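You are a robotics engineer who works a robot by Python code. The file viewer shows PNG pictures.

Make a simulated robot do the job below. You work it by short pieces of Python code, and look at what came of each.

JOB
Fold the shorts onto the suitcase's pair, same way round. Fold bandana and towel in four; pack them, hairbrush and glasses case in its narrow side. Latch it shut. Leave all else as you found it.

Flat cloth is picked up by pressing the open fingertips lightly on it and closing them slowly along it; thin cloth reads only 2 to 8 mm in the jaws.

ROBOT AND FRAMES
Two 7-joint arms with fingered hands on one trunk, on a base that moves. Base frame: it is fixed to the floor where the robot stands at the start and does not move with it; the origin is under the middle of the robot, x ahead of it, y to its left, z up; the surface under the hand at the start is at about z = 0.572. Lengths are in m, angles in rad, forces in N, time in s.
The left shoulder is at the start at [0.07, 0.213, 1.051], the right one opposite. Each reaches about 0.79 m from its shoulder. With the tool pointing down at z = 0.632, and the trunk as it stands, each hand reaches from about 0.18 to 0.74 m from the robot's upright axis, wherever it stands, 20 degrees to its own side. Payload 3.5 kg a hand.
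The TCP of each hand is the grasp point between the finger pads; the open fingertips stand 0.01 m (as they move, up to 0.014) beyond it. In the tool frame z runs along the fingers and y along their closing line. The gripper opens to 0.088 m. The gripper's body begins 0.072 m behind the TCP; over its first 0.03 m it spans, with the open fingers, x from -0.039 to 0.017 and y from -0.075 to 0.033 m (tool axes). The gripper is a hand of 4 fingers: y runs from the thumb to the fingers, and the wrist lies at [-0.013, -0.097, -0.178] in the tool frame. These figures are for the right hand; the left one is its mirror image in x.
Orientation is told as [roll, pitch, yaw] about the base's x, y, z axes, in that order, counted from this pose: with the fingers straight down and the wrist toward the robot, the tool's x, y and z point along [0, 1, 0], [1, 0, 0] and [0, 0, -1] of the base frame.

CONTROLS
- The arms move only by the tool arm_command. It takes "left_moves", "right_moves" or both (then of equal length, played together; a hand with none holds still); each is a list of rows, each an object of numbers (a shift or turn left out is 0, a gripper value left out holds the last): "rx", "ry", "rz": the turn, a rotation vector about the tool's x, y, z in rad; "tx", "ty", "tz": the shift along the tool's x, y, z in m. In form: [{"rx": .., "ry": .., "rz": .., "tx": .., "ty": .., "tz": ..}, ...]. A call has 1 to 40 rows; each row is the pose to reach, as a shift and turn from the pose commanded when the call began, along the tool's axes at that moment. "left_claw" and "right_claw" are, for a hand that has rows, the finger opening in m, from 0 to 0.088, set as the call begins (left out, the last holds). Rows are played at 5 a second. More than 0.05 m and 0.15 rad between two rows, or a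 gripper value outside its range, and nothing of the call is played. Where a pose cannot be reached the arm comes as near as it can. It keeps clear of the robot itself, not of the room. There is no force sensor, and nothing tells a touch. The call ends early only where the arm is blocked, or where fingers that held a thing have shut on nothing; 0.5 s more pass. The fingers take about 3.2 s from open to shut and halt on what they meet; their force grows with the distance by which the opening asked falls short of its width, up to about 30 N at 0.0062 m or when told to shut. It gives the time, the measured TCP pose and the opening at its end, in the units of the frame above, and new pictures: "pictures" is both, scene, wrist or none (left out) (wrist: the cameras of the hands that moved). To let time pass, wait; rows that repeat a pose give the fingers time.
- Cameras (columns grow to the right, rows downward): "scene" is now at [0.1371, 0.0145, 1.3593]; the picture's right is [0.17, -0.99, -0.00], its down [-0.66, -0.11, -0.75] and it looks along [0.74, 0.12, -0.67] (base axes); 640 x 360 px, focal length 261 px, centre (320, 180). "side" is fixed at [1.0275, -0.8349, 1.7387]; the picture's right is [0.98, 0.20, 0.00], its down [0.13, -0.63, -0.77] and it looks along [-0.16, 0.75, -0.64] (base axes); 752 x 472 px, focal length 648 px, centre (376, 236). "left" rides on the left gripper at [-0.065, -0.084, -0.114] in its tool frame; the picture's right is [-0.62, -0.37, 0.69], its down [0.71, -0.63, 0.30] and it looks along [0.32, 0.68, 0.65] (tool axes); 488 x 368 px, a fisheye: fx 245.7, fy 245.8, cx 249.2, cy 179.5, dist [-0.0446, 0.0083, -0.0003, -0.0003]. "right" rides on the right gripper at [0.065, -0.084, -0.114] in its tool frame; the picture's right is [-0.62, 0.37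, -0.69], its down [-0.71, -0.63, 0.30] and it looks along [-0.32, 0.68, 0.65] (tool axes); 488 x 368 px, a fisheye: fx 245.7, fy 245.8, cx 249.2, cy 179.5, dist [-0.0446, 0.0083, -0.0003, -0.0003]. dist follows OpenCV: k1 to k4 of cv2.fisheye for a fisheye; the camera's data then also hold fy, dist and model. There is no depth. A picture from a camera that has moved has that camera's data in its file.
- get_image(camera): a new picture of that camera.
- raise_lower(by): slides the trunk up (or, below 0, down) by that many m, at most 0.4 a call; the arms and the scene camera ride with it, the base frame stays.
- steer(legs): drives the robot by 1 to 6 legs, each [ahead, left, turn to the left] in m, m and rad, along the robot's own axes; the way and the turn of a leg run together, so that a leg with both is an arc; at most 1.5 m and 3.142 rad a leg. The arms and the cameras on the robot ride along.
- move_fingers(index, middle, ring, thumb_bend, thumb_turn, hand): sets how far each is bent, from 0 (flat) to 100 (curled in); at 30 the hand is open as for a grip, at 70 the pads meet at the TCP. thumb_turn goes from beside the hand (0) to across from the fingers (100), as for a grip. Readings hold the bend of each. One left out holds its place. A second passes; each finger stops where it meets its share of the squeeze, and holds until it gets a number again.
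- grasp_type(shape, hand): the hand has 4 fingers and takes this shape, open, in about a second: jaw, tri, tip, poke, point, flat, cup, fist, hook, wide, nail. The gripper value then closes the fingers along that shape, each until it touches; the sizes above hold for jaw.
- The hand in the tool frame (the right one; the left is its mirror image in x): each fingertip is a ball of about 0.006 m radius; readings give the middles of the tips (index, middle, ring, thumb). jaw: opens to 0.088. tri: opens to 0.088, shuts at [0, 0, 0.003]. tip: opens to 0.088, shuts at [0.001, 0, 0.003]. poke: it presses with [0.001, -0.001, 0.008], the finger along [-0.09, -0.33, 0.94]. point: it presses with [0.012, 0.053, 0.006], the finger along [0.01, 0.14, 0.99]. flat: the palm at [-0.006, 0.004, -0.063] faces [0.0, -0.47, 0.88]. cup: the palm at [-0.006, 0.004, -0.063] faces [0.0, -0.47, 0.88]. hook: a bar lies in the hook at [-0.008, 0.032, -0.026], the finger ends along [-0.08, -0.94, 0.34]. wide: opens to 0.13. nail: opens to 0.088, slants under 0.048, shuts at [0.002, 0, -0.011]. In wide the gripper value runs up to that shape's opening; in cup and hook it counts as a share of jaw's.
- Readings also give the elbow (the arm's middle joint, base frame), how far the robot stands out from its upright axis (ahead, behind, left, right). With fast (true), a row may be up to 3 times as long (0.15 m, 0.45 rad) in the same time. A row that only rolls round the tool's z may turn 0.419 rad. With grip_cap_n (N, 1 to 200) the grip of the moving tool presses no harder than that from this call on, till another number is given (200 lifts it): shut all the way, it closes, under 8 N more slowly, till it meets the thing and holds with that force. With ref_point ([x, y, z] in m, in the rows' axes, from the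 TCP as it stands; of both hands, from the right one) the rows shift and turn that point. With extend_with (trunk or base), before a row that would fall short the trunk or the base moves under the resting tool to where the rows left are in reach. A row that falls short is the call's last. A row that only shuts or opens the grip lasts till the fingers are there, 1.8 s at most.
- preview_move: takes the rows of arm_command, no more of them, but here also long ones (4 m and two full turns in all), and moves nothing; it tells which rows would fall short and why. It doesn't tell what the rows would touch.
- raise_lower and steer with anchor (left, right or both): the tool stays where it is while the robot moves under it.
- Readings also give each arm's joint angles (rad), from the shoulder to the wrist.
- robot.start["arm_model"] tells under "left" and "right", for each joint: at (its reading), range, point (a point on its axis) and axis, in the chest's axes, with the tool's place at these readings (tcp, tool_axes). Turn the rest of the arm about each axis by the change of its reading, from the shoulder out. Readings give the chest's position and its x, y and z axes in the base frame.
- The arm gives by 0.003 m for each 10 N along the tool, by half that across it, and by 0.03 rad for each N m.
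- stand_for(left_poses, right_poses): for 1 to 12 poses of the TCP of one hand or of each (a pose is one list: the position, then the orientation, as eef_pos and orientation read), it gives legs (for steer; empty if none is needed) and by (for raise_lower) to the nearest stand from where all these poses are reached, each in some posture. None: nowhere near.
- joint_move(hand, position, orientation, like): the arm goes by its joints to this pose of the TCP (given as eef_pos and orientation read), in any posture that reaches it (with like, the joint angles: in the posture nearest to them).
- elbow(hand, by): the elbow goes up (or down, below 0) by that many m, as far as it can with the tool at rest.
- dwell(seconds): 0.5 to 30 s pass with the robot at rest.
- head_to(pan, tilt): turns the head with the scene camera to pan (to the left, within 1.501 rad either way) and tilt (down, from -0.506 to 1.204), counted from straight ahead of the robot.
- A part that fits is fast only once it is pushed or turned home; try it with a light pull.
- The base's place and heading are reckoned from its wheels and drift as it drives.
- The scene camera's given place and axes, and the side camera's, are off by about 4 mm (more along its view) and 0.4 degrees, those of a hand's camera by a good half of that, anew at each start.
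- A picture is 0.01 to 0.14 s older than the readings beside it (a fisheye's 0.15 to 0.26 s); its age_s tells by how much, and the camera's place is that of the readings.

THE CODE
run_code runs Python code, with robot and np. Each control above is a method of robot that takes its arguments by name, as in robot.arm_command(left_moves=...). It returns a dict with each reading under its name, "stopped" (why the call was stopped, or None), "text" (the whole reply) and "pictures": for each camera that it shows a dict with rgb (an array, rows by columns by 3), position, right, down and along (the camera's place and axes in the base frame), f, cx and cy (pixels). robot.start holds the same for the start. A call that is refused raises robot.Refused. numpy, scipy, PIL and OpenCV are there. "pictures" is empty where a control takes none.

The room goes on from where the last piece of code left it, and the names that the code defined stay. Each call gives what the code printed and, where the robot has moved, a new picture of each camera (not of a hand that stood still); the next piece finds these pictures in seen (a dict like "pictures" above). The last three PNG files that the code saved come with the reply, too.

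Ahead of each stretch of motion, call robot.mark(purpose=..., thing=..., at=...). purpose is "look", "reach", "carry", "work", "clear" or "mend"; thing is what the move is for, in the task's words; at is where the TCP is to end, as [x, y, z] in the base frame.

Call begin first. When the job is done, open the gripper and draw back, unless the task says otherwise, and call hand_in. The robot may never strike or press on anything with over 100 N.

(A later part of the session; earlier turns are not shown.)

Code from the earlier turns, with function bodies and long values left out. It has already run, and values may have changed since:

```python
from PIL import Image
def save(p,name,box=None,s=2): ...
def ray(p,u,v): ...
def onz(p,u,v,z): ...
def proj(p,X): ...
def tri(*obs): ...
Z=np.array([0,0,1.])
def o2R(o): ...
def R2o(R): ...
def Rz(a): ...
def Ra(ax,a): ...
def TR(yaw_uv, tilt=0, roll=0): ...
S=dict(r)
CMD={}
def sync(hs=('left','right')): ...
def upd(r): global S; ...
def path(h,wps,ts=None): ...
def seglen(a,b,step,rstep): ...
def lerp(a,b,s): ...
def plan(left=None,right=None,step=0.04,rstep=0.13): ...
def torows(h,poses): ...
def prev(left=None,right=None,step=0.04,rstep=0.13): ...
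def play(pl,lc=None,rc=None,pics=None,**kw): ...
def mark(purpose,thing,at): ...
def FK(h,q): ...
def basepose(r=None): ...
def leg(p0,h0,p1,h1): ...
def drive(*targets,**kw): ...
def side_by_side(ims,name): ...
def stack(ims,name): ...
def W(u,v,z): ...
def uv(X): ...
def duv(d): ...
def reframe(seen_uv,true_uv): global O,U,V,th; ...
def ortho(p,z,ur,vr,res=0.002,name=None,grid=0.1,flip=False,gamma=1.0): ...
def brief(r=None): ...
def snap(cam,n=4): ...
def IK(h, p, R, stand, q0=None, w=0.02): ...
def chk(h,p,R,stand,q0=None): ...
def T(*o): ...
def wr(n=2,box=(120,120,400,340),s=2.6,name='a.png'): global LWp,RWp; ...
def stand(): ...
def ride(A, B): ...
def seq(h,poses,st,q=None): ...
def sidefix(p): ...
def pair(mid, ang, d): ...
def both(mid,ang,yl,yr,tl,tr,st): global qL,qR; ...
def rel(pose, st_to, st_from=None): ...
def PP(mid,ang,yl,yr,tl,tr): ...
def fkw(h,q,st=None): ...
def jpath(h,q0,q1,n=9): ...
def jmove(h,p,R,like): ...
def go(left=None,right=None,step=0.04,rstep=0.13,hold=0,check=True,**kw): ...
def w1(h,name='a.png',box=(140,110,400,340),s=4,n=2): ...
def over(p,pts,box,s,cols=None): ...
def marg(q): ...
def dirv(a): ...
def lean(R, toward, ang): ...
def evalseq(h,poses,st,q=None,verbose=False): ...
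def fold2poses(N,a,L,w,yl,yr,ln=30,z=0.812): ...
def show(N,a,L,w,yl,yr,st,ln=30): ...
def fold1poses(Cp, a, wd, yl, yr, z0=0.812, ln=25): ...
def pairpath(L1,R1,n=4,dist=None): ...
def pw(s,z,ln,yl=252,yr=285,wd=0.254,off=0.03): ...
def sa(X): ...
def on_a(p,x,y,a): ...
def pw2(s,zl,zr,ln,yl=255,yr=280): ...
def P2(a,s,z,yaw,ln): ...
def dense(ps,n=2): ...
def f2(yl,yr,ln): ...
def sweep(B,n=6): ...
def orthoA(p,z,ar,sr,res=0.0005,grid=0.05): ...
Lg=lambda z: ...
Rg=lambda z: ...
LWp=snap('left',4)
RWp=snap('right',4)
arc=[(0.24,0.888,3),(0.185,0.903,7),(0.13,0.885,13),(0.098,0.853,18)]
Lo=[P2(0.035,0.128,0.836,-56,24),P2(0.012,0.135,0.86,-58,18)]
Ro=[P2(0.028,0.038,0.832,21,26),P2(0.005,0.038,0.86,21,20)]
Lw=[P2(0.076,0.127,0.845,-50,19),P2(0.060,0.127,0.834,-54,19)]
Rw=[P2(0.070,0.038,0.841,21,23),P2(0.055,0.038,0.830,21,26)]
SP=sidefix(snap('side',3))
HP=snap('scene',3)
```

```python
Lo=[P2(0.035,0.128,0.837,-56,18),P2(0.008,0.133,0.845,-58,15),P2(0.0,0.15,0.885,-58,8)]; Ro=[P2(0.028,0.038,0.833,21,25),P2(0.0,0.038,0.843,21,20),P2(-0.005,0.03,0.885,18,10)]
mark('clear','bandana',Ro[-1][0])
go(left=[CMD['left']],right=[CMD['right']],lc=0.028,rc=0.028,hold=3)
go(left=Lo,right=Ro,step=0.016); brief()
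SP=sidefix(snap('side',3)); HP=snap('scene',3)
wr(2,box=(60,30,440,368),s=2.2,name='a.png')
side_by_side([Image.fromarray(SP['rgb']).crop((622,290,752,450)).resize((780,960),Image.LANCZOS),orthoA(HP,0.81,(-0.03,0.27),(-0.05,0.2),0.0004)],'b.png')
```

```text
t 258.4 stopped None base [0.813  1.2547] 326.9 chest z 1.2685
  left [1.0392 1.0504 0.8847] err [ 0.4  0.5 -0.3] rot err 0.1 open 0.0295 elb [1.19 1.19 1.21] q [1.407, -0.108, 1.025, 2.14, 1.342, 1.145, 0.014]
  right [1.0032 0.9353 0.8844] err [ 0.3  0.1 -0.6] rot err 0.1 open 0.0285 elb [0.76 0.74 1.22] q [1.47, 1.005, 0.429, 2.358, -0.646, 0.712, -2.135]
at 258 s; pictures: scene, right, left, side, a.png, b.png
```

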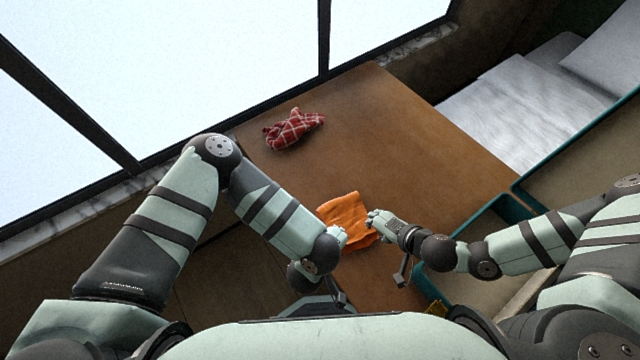

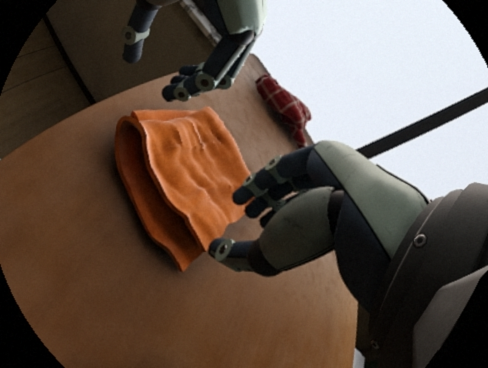

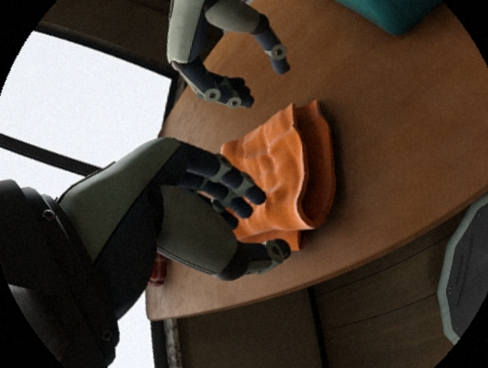

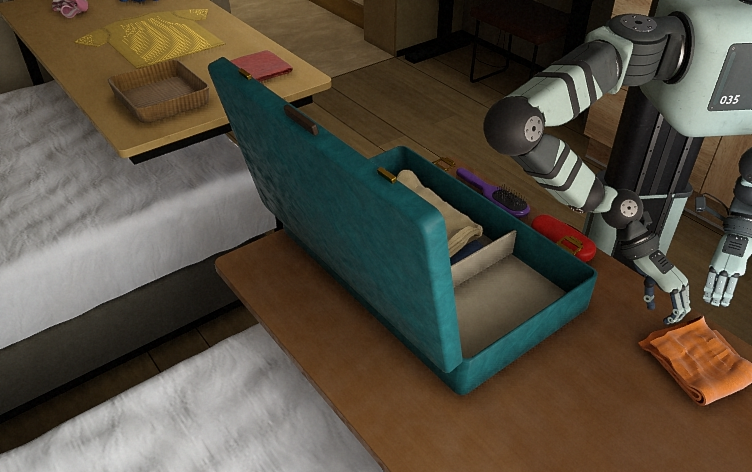

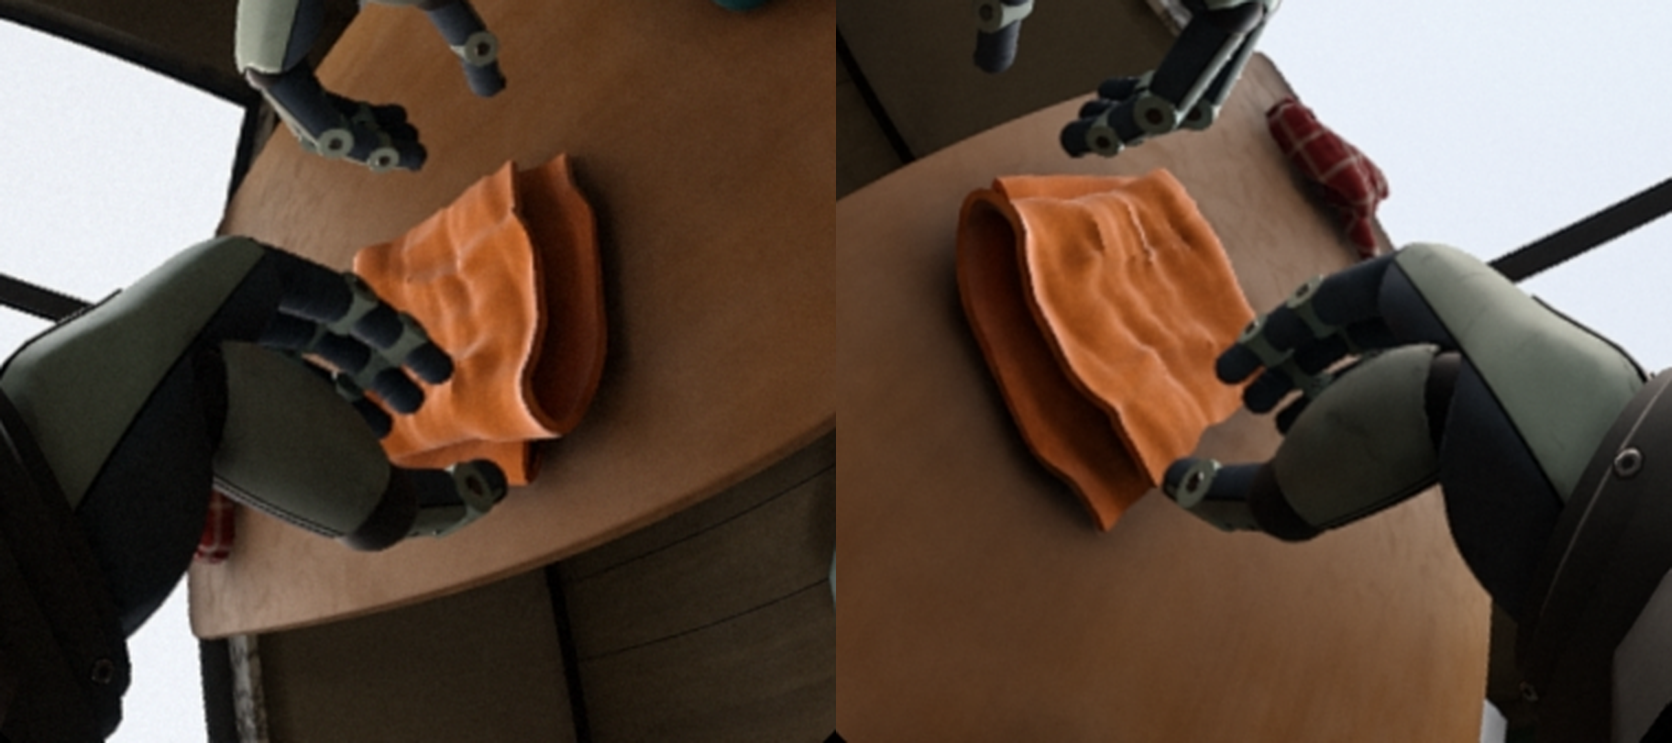

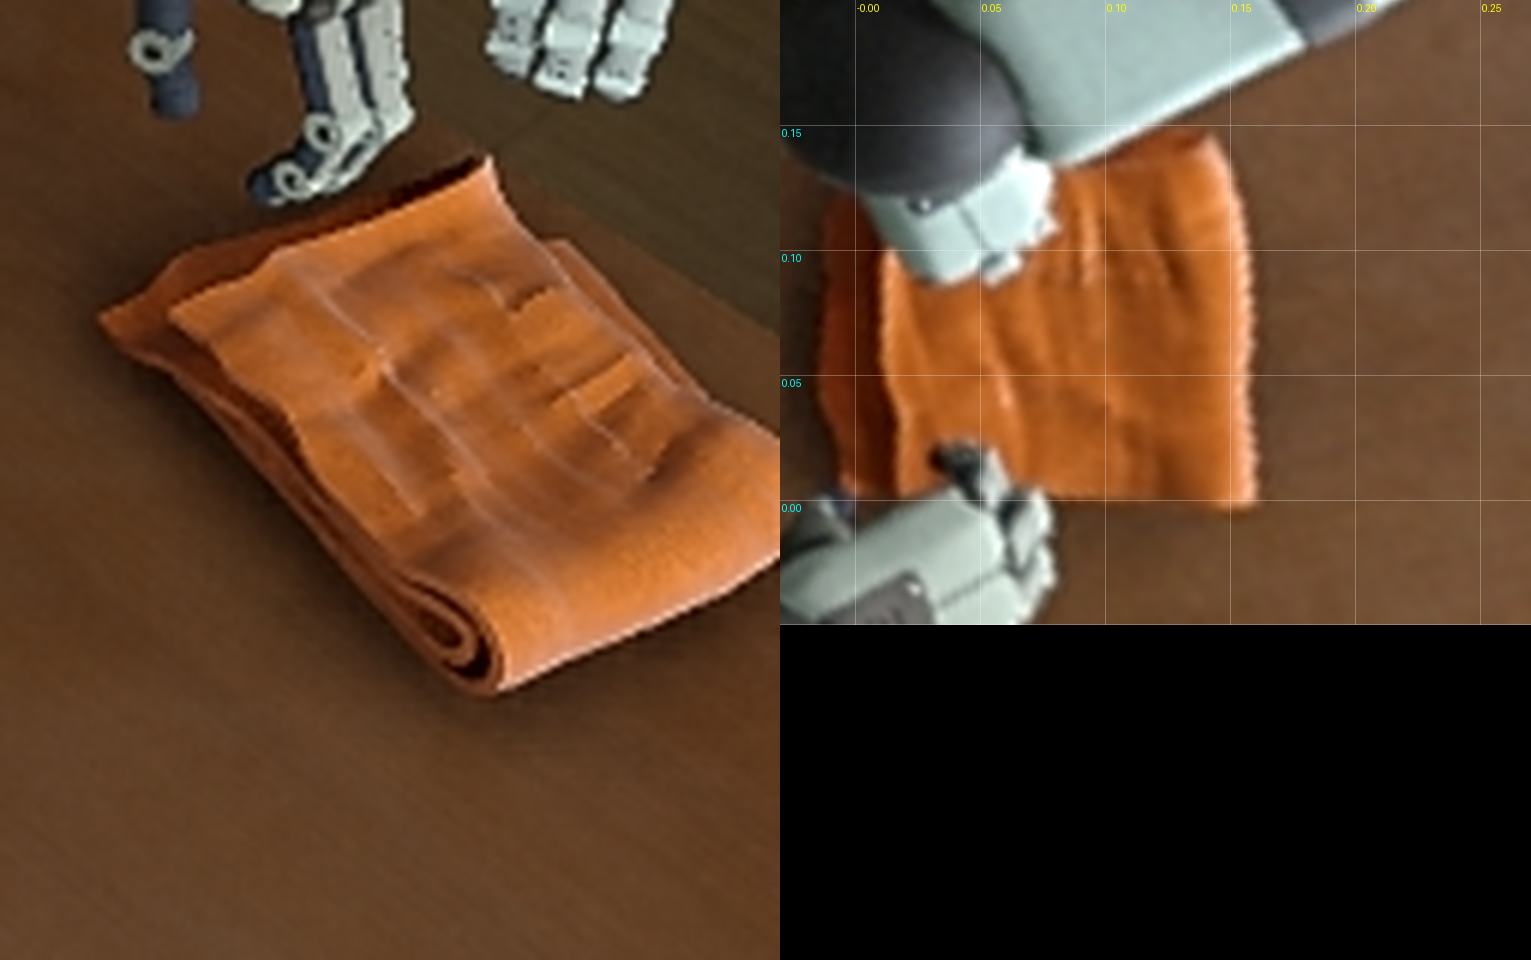

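```python
HP=snap('scene',10)
save(HP,'a.png',box=(250,95,340,165),s=11)
ortho(HP,0.815,(1.35,1.65),(0.68,1.08),0.0004,'b.png',grid=0.05)
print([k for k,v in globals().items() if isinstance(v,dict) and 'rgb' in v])
```

```text
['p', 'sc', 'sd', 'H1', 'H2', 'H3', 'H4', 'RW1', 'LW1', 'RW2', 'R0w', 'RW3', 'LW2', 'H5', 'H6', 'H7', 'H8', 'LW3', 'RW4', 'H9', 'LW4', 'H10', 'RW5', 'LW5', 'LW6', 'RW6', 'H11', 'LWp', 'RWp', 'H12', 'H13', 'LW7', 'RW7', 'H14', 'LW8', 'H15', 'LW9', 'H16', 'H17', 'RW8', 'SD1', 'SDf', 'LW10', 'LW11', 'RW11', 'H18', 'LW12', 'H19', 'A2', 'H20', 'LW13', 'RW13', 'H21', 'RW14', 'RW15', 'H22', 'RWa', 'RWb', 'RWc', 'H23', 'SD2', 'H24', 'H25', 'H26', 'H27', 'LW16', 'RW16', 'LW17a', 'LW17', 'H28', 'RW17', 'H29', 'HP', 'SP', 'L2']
at 258 s; pictures: a.png, b.png
```

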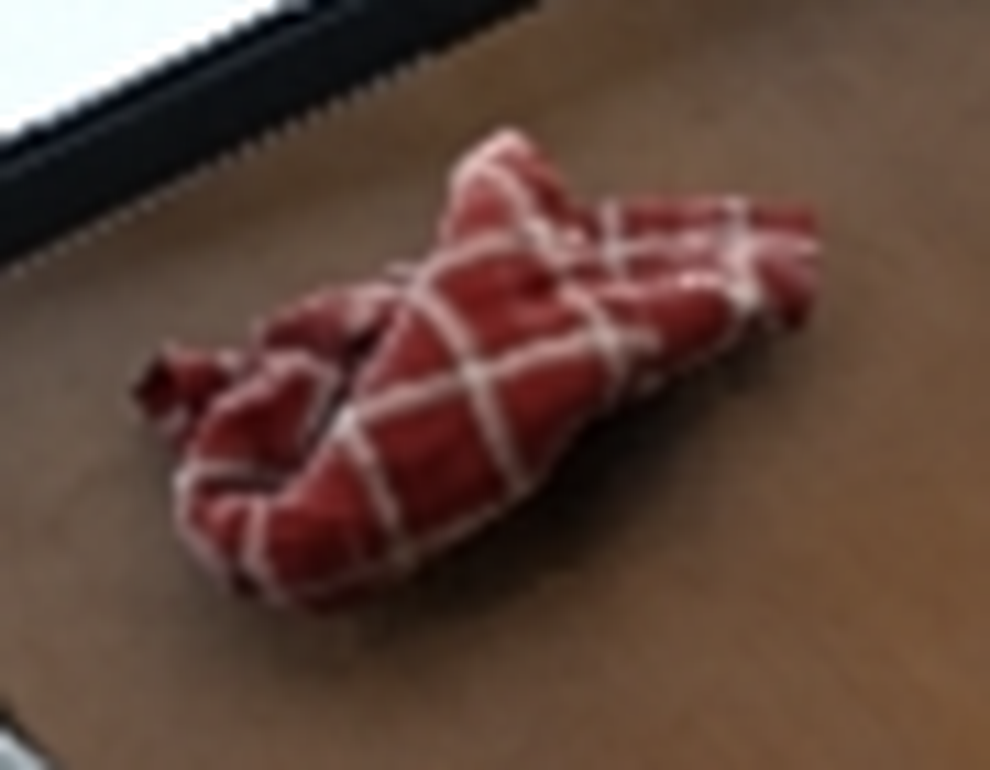

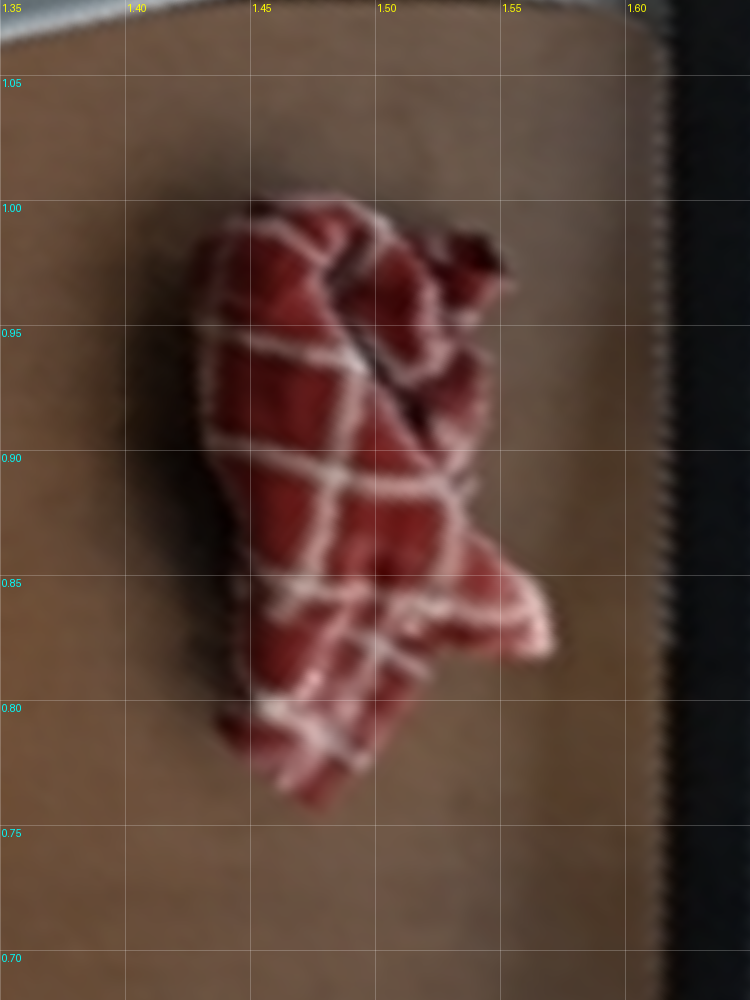

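```python
for st in ((1.17,1.27,288,1.268),(1.15,1.30,290,1.268),(1.12,1.30,293,1.268)):
    print(st)
    evalseq('left',[(W(1.48,0.78,0.87),TR(275)),(W(1.48,0.775,0.81),TR(275)),(W(1.46,0.80,1.05),TR(275,10)),(W(1.42,0.74,1.36),TR(272,28))],st,verbose=True)
sweep((1.15,1.30,290))
```

```text
(1.17, 1.27, 288, 1.268)
left [1.48 0.78 0.87] err 0.000 0.00 [ 1.72  0.37  0.59  1.58  0.27  0.4  -0.65] [1.57 1.03 1.29]
left [1.48  0.775 0.81 ] err 0.000 0.00 [ 1.54  0.3   0.57  1.38  0.17  0.38 -0.68] [1.55 1.02 1.24]
left [1.46 0.8  1.05] err 0.000 0.00 [ 2.22  0.51  0.66  2.06  0.5   0.5  -0.46] [1.59 1.09 1.41]
left [1.42 0.74 1.36] err 0.000 0.00 [ 2.68  0.44  0.91  1.77  0.68  0.05 -0.43] [1.54 1.17 1.51]
(1.15, 1.3, 290, 1.268)
left [1.48 0.78 0.87] err 0.000 0.00 [ 1.67  0.29  0.6   1.37  0.25  0.25 -0.67] [1.54 1.06 1.27]
left [1.48  0.775 0.81 ] err 0.000 0.00 [ 1.49  0.22  0.58  1.15  0.17  0.22 -0.7 ] [1.52 1.05 1.22]
left [1.46 0.8  1.05] err 0.000 0.00 [ 2.15  0.47  0.68  1.88  0.44  0.39 -0.55] [1.57 1.12 1.4 ]
left [1.42 0.74 1.36] err 0.000 0.00 [ 2.59  0.38  0.91  1.59  0.61  0.   -0.51] [1.51 1.18 1.5 ]
(1.12, 1.3, 293, 1.268)
left [1.48 0.78 0.87] err 0.000 0.00 [ 1.65  0.26  0.6   1.26  0.22  0.16 -0.73] [1.51 1.07 1.27]
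left [1.48  0.775 0.81 ] err 0.000 0.00 [ 1.45  0.19  0.58  1.02  0.15  0.12 -0.75] [1.49 1.07 1.21]
left [1.46 0.8  1.05] err 0.000 0.00 [ 2.13  0.46  0.67  1.8   0.38  0.32 -0.63] [1.54 1.14 1.39]
left [1.42 0.74 1.36] err 0.000 0.00 [ 2.55  0.37  0.89  1.52  0.54 -0.05 -0.57] [1.49 1.19 1.49]
[0.81 1.25] [1.04 1.05 0.88] [1.   0.94 0.88] [1.19 1.19 1.21] [0.76 0.74 1.22]
[0.87 1.28] [1.07 1.05 0.88] [1.02 0.94 0.88] [1.24 1.17 1.21] [0.76 0.77 1.22]
[0.92 1.29] [1.1  1.05 0.88] [1.04 0.94 0.88] [1.28 1.15 1.21] [0.76 0.81 1.22]
[0.98 1.3 ] [1.13 1.04 0.88] [1.06 0.94 0.88] [1.32 1.12 1.21] [0.77 0.84 1.22]
[1.04 1.31] [1.16 1.03 0.88] [1.08 0.94 0.88] [1.35 1.09 1.21] [0.77 0.87 1.22]
[1.09 1.31] [1.18 1.02 0.88] [1.09 0.94 0.88] [1.39 1.06 1.21] [0.79 0.9  1.22]
[1.15 1.3 ] [1.21 1.   0.88] [1.11 0.93 0.88] [1.42 1.02 1.21] [0.8  0.92 1.22]
at 258 s; pictures: none, as the robot has not moved
```

```python
mark('reach','towel',W(1.48,0.775,0.81))
r=drive((1.13,1.29,292))
r=upd(robot.head_to(pan=0.05,tilt=0.9)); sync()
Lw=[(W(1.30,0.92,0.93),TR(272,8)),(W(1.44,0.80,0.92),TR(272,3)),(W(1.475,0.775,0.875),TR(272,0))]
Rw=[(W(1.11,0.89,0.93),TR(320,5)),(W(1.13,0.85,0.97),TR(310,5)),(W(1.14,0.83,0.99),TR(300,5))]
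seq('left',Lw,stand()); seq('right',Rw,stand())
go(left=Lw,right=Rw,lc=0.036,step=0.045); brief()
LWp=snap('left',6); RWp=snap('right',4); HP=snap('scene',4)
save(LWp,'a.png',box=(160,110,460,368),s=4)
side_by_side([ortho(p,0.808,(1.38,1.6),(0.7,0.95),0.0004,None,grid=0.05) for p in (LWp,RWp,HP)],'b.png')
```

```text
[[ 0.177  0.271 -0.61 ]]
t 261.1 stopped None base [1.1237 1.2891] 293.6 chest z 1.2685
  left [1.2023 0.9961 0.8846] err [0. 0. 0.] rot err 0.0 open 0.0295 elb [1.41 1.03 1.21] q [1.407, -0.108, 1.025, 2.142, 1.342, 1.145, 0.014]
  right [1.1089 0.9203 0.885 ] err [0. 0. 0.] rot err 0.0 open 0.0285 elb [0.8  0.89 1.23] q [1.468, 1.005, 0.429, 2.36, -0.648, 0.716, -2.138]
left [1.3  0.92 0.93] err 0.000 0.00 q [ 1.61  0.28  1.03  2.16  0.91  1.02 -0.26] elb [1.52 1.06 1.27]
left [1.44 0.8  0.92] err 0.000 0.00 q [ 1.67  0.46  0.92  1.6   0.43  0.39 -0.91] elb [1.56 1.1  1.28]
left [1.475 0.775 0.875] err 0.000 0.00 q [ 1.55  0.38  0.89  1.28  0.36  0.2  -0.99] elb [1.54 1.08 1.25]
right [1.11 0.89 0.93] err 0.000 0.00 q [ 1.9   0.95  0.33  2.44 -0.18  0.81 -1.48] elb [0.82 0.88 1.3 ]
right [1.13 0.85 0.97] err 0.000 0.00 q [ 2.13  0.7   0.39  2.42  0.22  0.83 -0.76] elb [0.88 0.87 1.37]
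right [1.14 0.83 0.99] err 0.000 0.00 q [ 2.21  0.47  0.46  2.4   0.52  0.8  -0.19] elb [0.94 0.88 1.41]
t 265.1 stopped None base [1.1239 1.2891] 293.6 chest z 1.2691
  left [1.4764 0.7759 0.8752] err [1.4 0.9 0.2] rot err 0.3 open 0.036 elb [1.53 1.08 1.26] q [1.609, 0.342, 0.761, 1.292, 0.288, 0.173, -0.902]
  right [1.141  0.829  0.9899] err [ 1.  -1.  -0.1] rot err 0.3 open 0.0285 elb [0.93 0.88 1.4 ] q [2.192, 0.51, 0.506, 2.386, 0.564, 0.794, -0.202]
at 265 s; pictures: scene, right, left, side, a.png, b.png
```

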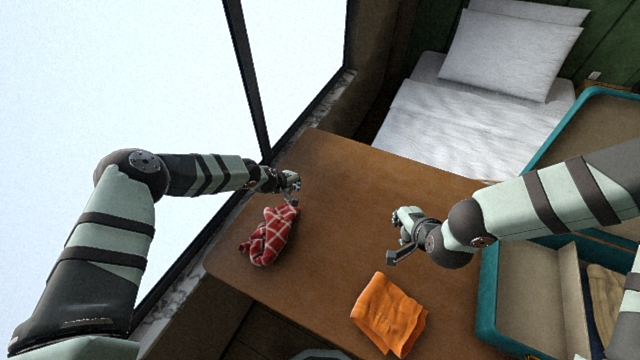

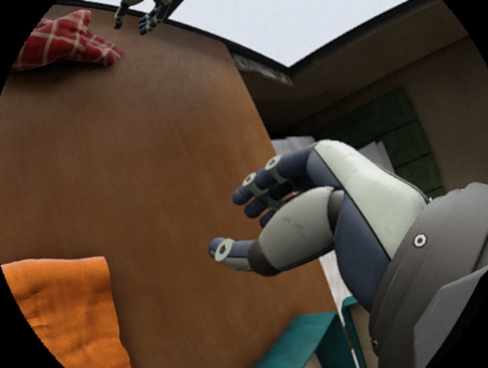

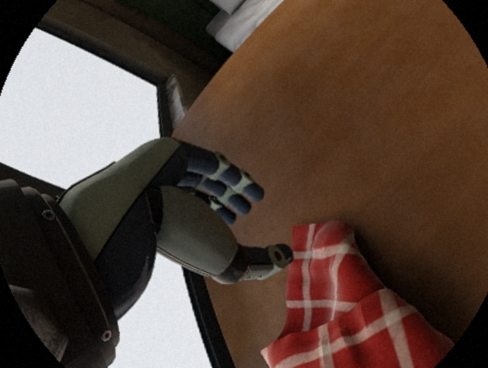

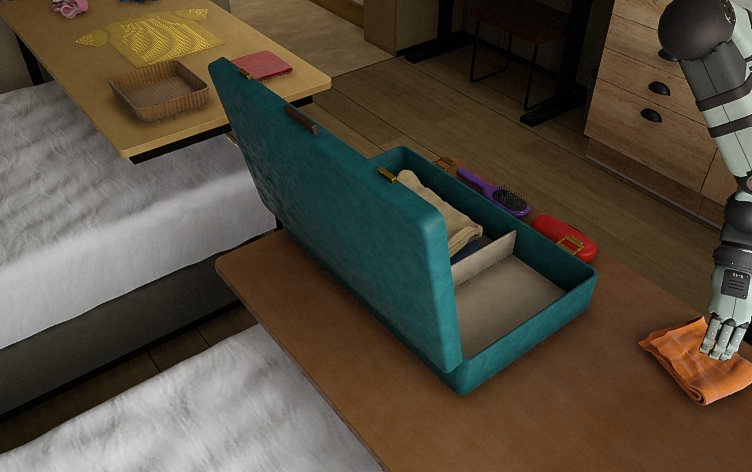

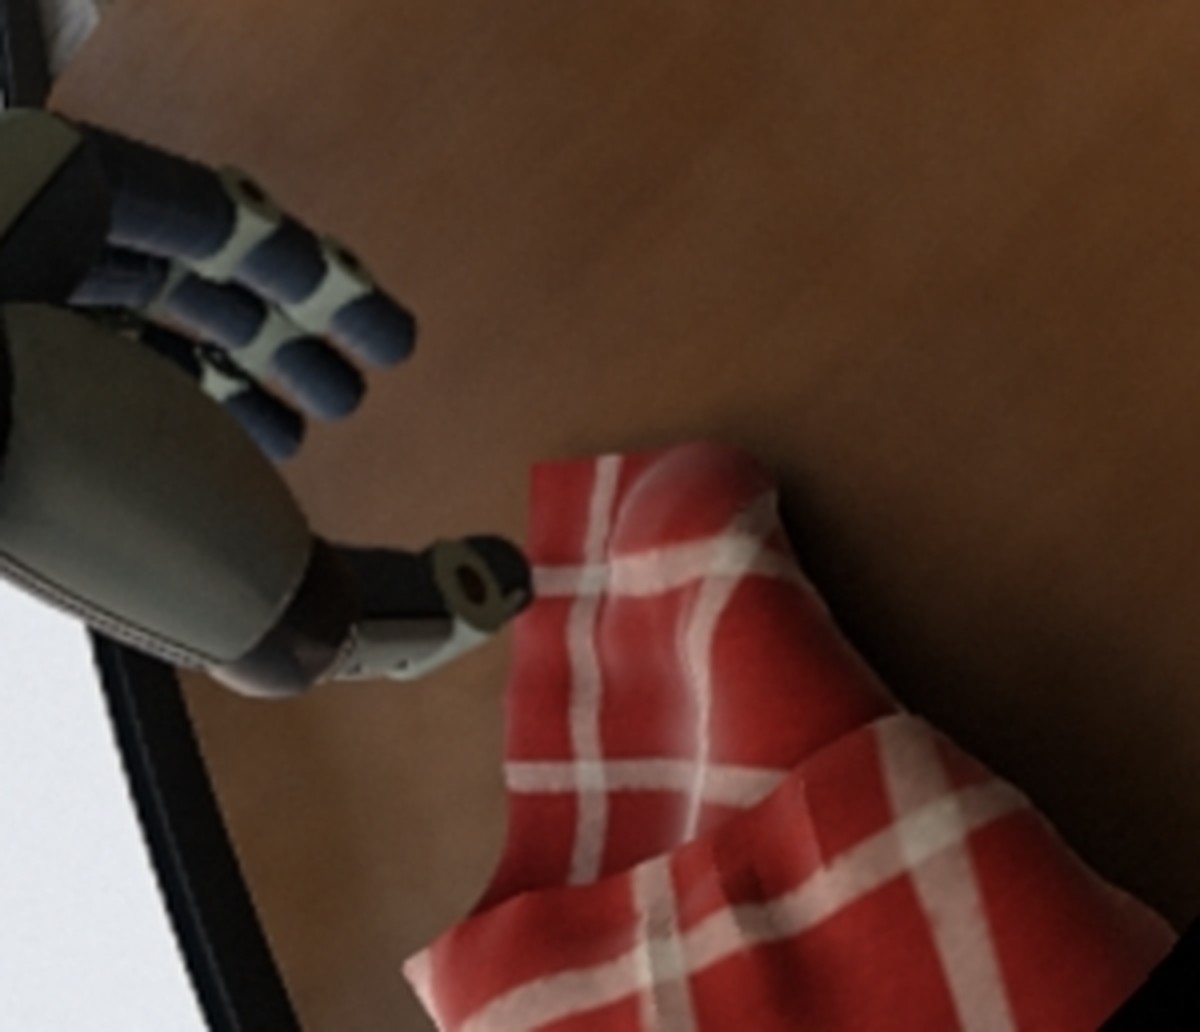

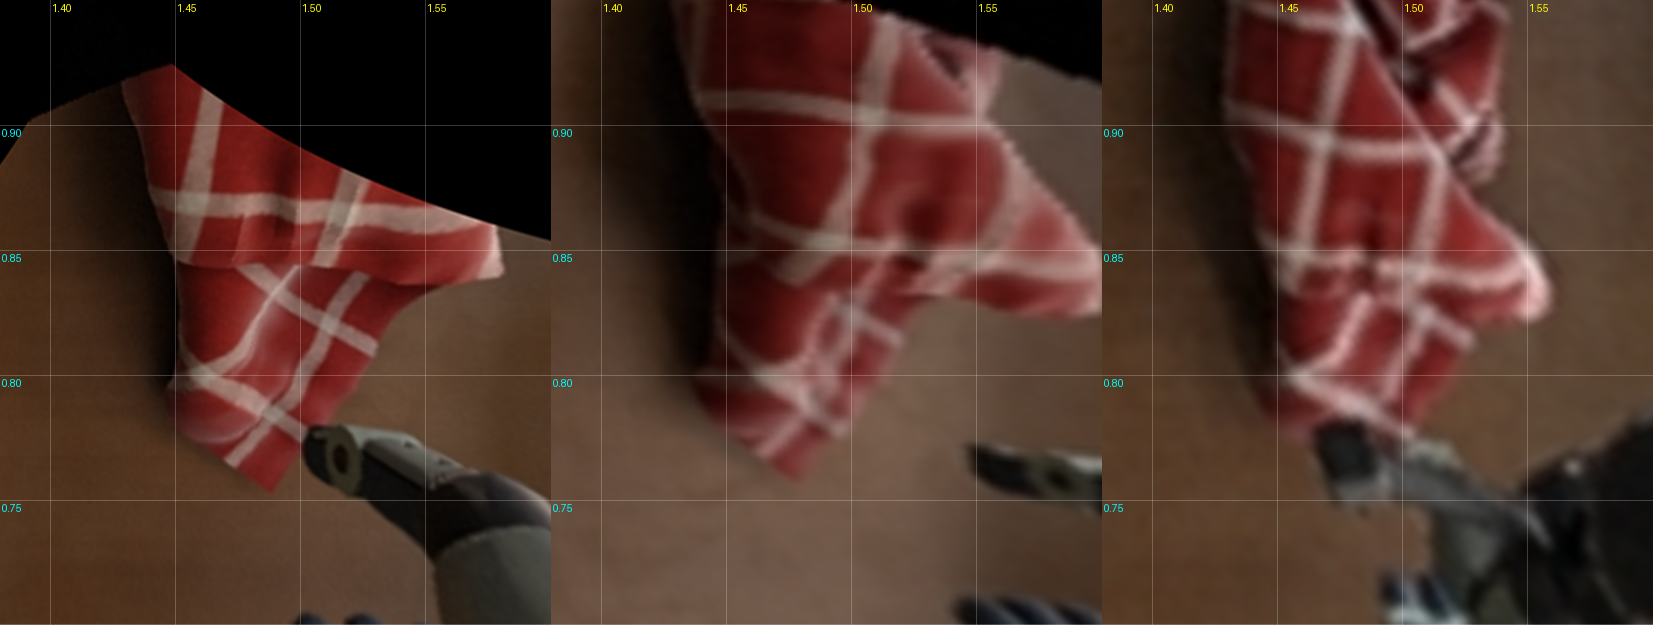

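```python
Rt=TR(252); Pt=W(1.4885,0.7725,0.8105)
seq('left',[(Pt+Z*0.03,Rt),(Pt,Rt)],stand())
mark('reach','towel',Pt)
go(left=[(Pt+Z*0.025,Rt),(Pt,Rt)],step=[0.025,0.013],hold=1); brief()
LWp=w1('left','a.png',box=(160,130,420,360),s=4)
```

```text
left [1.488 0.772 0.84 ] err 0.000 0.00 q [ 1.48  0.3   0.67  1.02  0.05 -0.17 -1.2 ] elb [1.53 1.07 1.22]
left [1.488 0.772 0.81 ] err 0.000 0.00 q [ 1.38  0.26  0.67  0.88  0.01 -0.2  -1.21] elb [1.51 1.07 1.19]
t 266.7 stopped None base [1.1239 1.2891] 293.6 chest z 1.2695
  left [1.4898 0.7729 0.8104] err [ 1.3  0.4 -0.1] rot err 0.3 open 0.036 elb [1.51 1.08 1.2 ] q [1.389, 0.26, 0.654, 0.876, 0.002, -0.208, -1.19]
  right [1.1404 0.8295 0.9899] err [ 0.4 -0.5 -0.1] rot err 0.2 open 0.0285 elb [0.93 0.88 1.4 ] q [2.192, 0.51, 0.504, 2.388, 0.564, 0.794, -0.202]
at 267 s; pictures: scene, left, side, a.png
```

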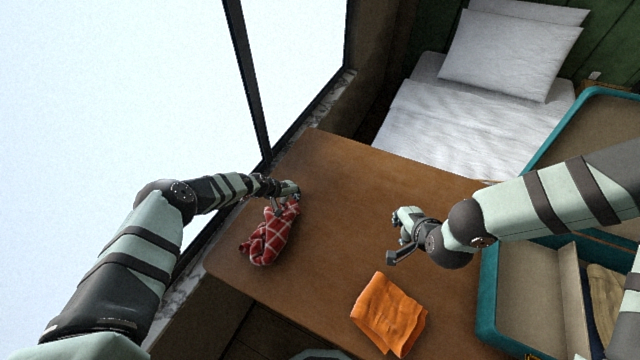

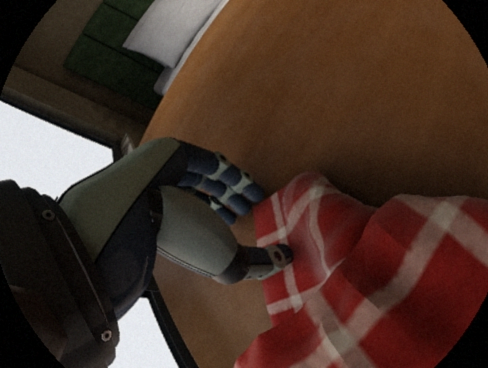

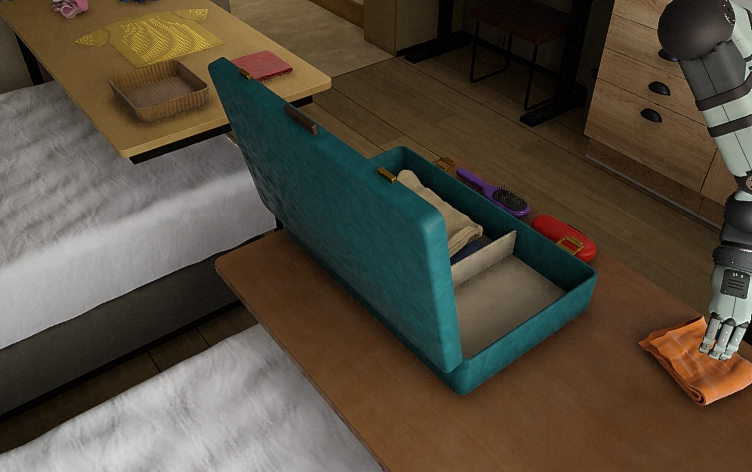

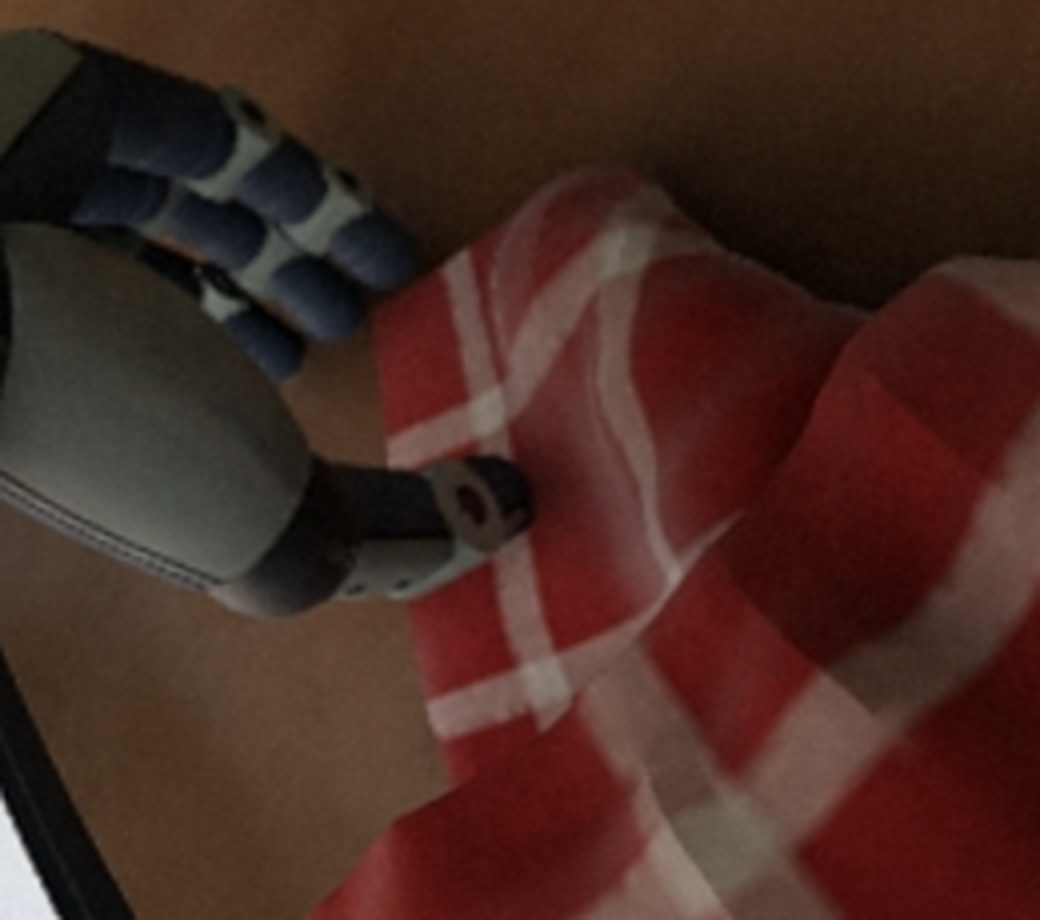

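```python
Pt=W(1.488,0.7745,0.8055)
go(left=[(Pt,Rt)],hold=1); brief()
if S['left_eef_pos'][2]-Pt[2]<0.002:
    Pt=Pt-Z*0.003; go(left=[(Pt,Rt)],hold=1); brief()
go(left=[(Pt,Rt)],lc=0,hold=6)
mark('work','towel',W(1.42,0.74,1.36))
go(left=[(W(1.48,0.78,0.86),TR(256))],step=0.018); brief()
LWp=w1('left','a.png',box=(160,130,440,368),s=4)
```

```text
t 267.3 stopped None base [1.1239 1.2891] 293.6 chest z 1.2695
  left [1.4896 0.7734 0.8101] err [ 1.6 -1.1  4.6] rot err 0.4 open 0.0363 elb [1.51 1.08 1.19] q [1.386, 0.26, 0.654, 0.874, -0.003, -0.202, -1.19]
  right [1.1403 0.8302 0.99  ] err [0.3 0.2 0. ] rot err 0.2 open 0.0285 elb [0.93 0.88 1.4 ] q [2.19, 0.51, 0.504, 2.384, 0.562, 0.794, -0.204]
t 272.1 stopped None base [1.1239 1.2891] 293.6 chest z 1.2693
  left [1.4806 0.7811 0.8596] err [ 0.6  1.1 -0.4] rot err 0.2 open 0.0 elb [1.54 1.08 1.25] q [1.566, 0.354, 0.698, 1.187, 0.122, -0.049, -1.157]
  right [1.1404 0.8295 0.9897] err [ 0.4 -0.5 -0.3] rot err 0.3 open 0.0285 elb [0.93 0.88 1.4 ] q [2.192, 0.511, 0.504, 2.388, 0.562, 0.796, -0.204]
at 272 s; pictures: scene, left, side, a.png
```

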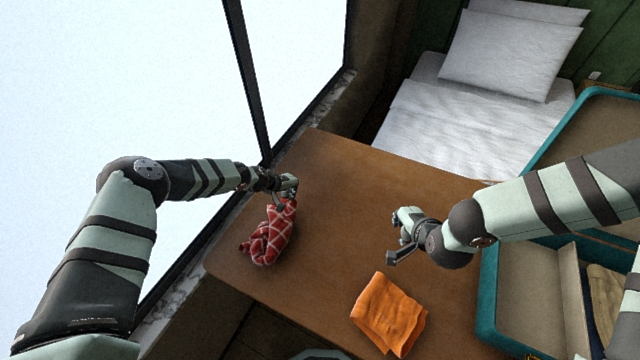

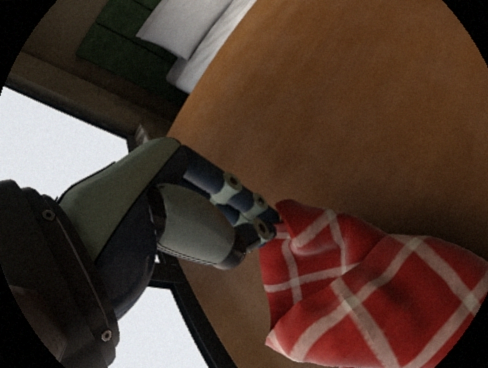

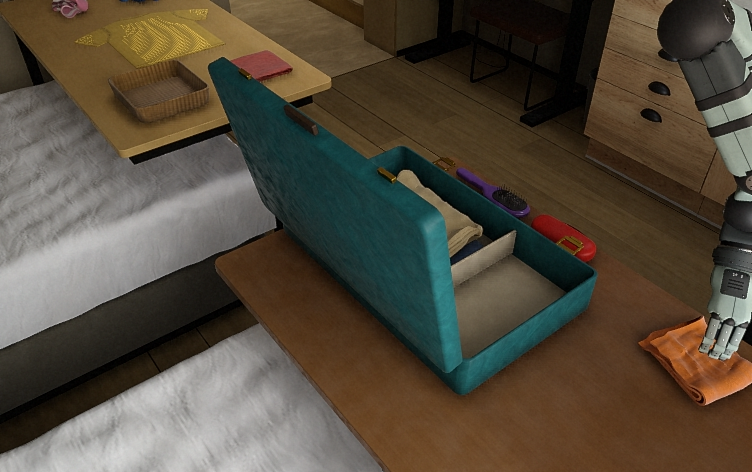

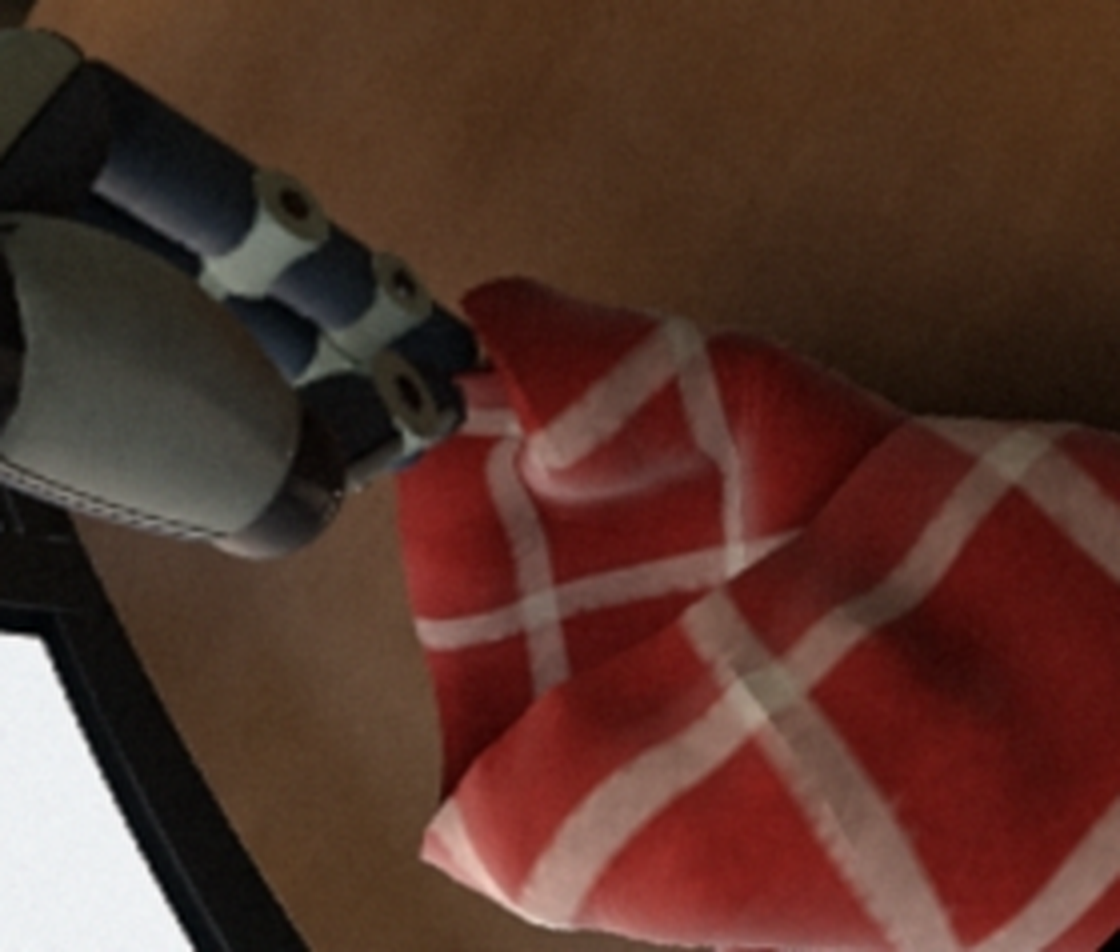

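```python
Lw=[(W(1.46,0.80,1.0),TR(266,6)),(W(1.42,0.78,1.18),TR(272,16)),(W(1.39,0.75,1.33),TR(274,26))]
seq('left',Lw,stand())
go(left=Lw,step=0.028); brief()
HP=snap('scene',1); RWp=snap('right',1); LWp=snap('left',1)
save(HP,'a.png',box=(200,0,460,280),s=3.6)
side_by_side([Image.fromarray(p['rgb']).resize((854,644),Image.LANCZOS) for p in (LWp,RWp)],'b.png')
```

```text
left [1.46 0.8  1.  ] err 0.000 0.00 q [ 1.94  0.53  0.77  1.72  0.34  0.24 -0.92] elb [1.57 1.13 1.35]
left [1.42 0.78 1.18] err 0.000 0.00 q [ 2.29  0.49  0.95  1.85  0.63  0.23 -0.59] elb [1.54 1.16 1.44]
left [1.39 0.75 1.33] err 0.000 0.00 q [ 2.48  0.38  1.07  1.66  0.74  0.1  -0.51] elb [1.5  1.17 1.49]
t 276.2 stopped None base [1.1239 1.2891] 293.6 chest z 1.2685
  left [1.3906 0.7515 1.3308] err [0.6 1.5 0.8] rot err 0.2 open 0.0 elb [1.5  1.18 1.48] q [2.489, 0.384, 1.077, 1.651, 0.744, 0.089, -0.52]
  right [1.1397 0.8295 0.9897] err [-0.3 -0.5 -0.3] rot err 0.2 open 0.0285 elb [0.93 0.88 1.4 ] q [2.194, 0.511, 0.504, 2.386, 0.564, 0.792, -0.204]
at 277 s; pictures: scene, left, side, a.png, b.png
```

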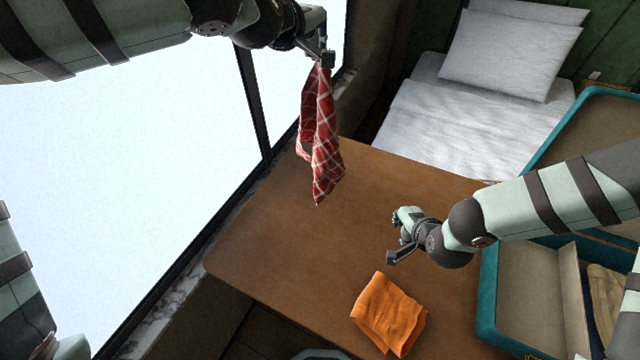

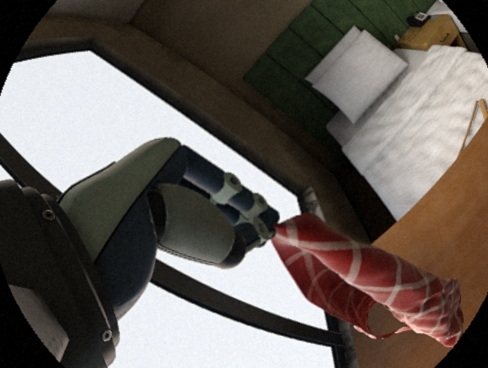

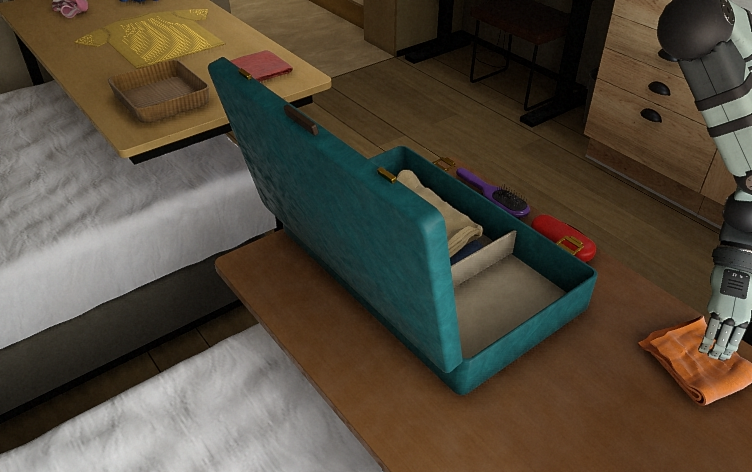

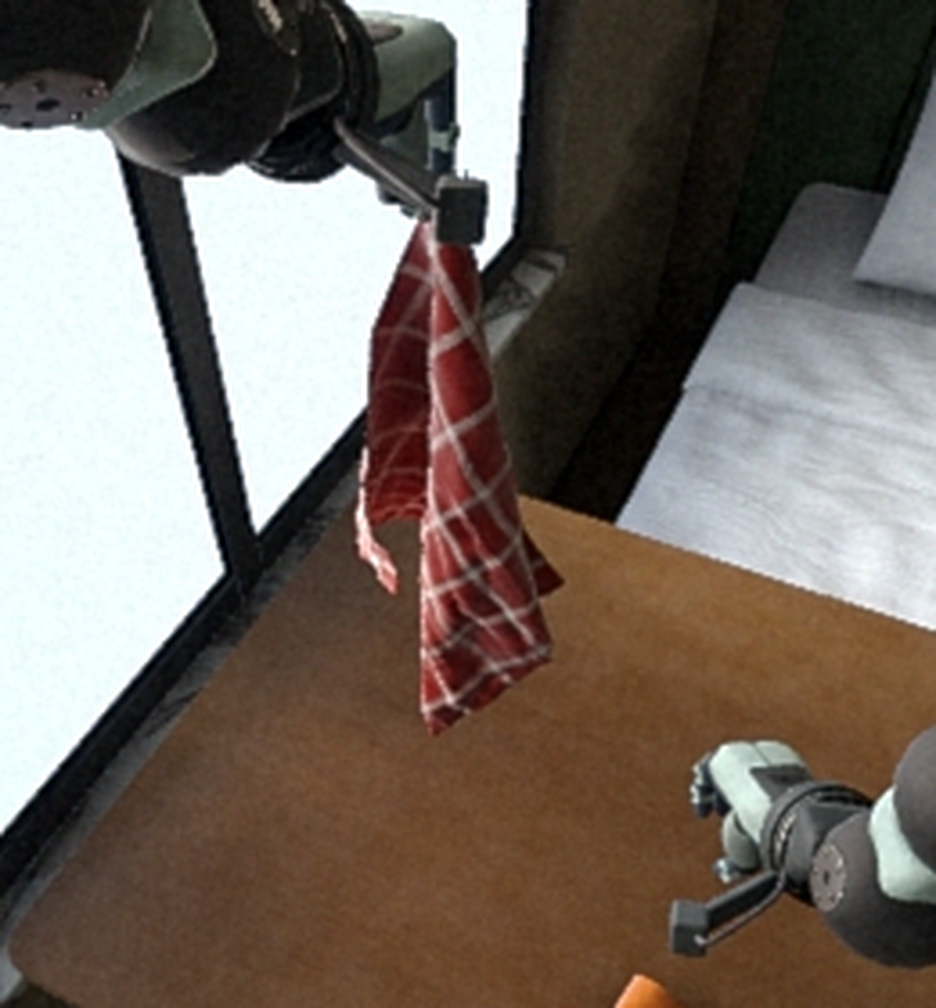

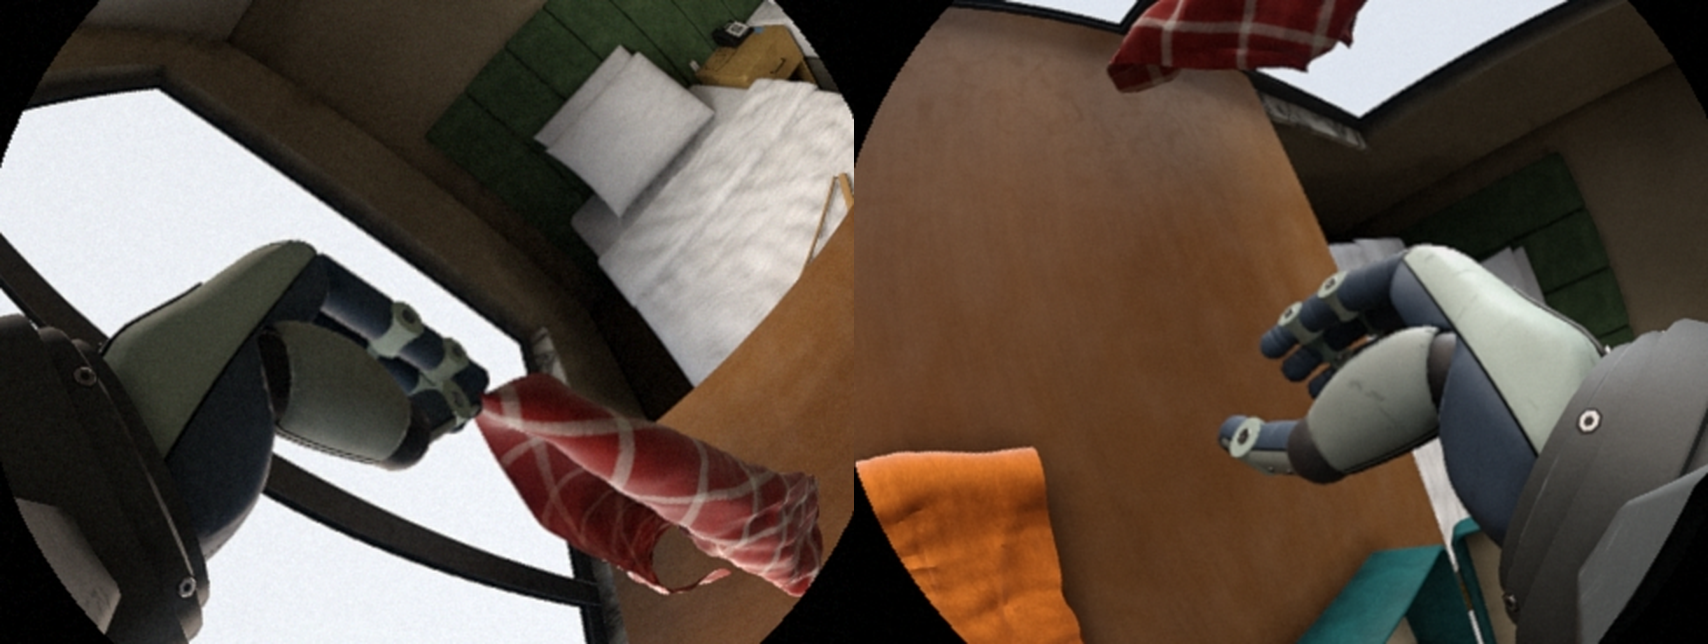

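```python
r=upd(robot.dwell(seconds=4))
HP=snap('scene',1); RWp=snap('right',1); LWp=snap('left',1)
HP2=snap('scene',3); RWp2=snap('right',3); LWp2=snap('left',3)
side_by_side([Image.fromarray(p['rgb']).crop((280,50,380,220)).resize((600,1020),Image.LANCZOS) for p in (HP,HP2)],'a.png')
save(LWp2,'b.png',box=(260,190,488,368),s=6); save(RWp2,'c.png',box=(110,0,330,90),s=6)
```

```text
at 284 s; pictures: scene, side, a.png, b.png, c.png
```

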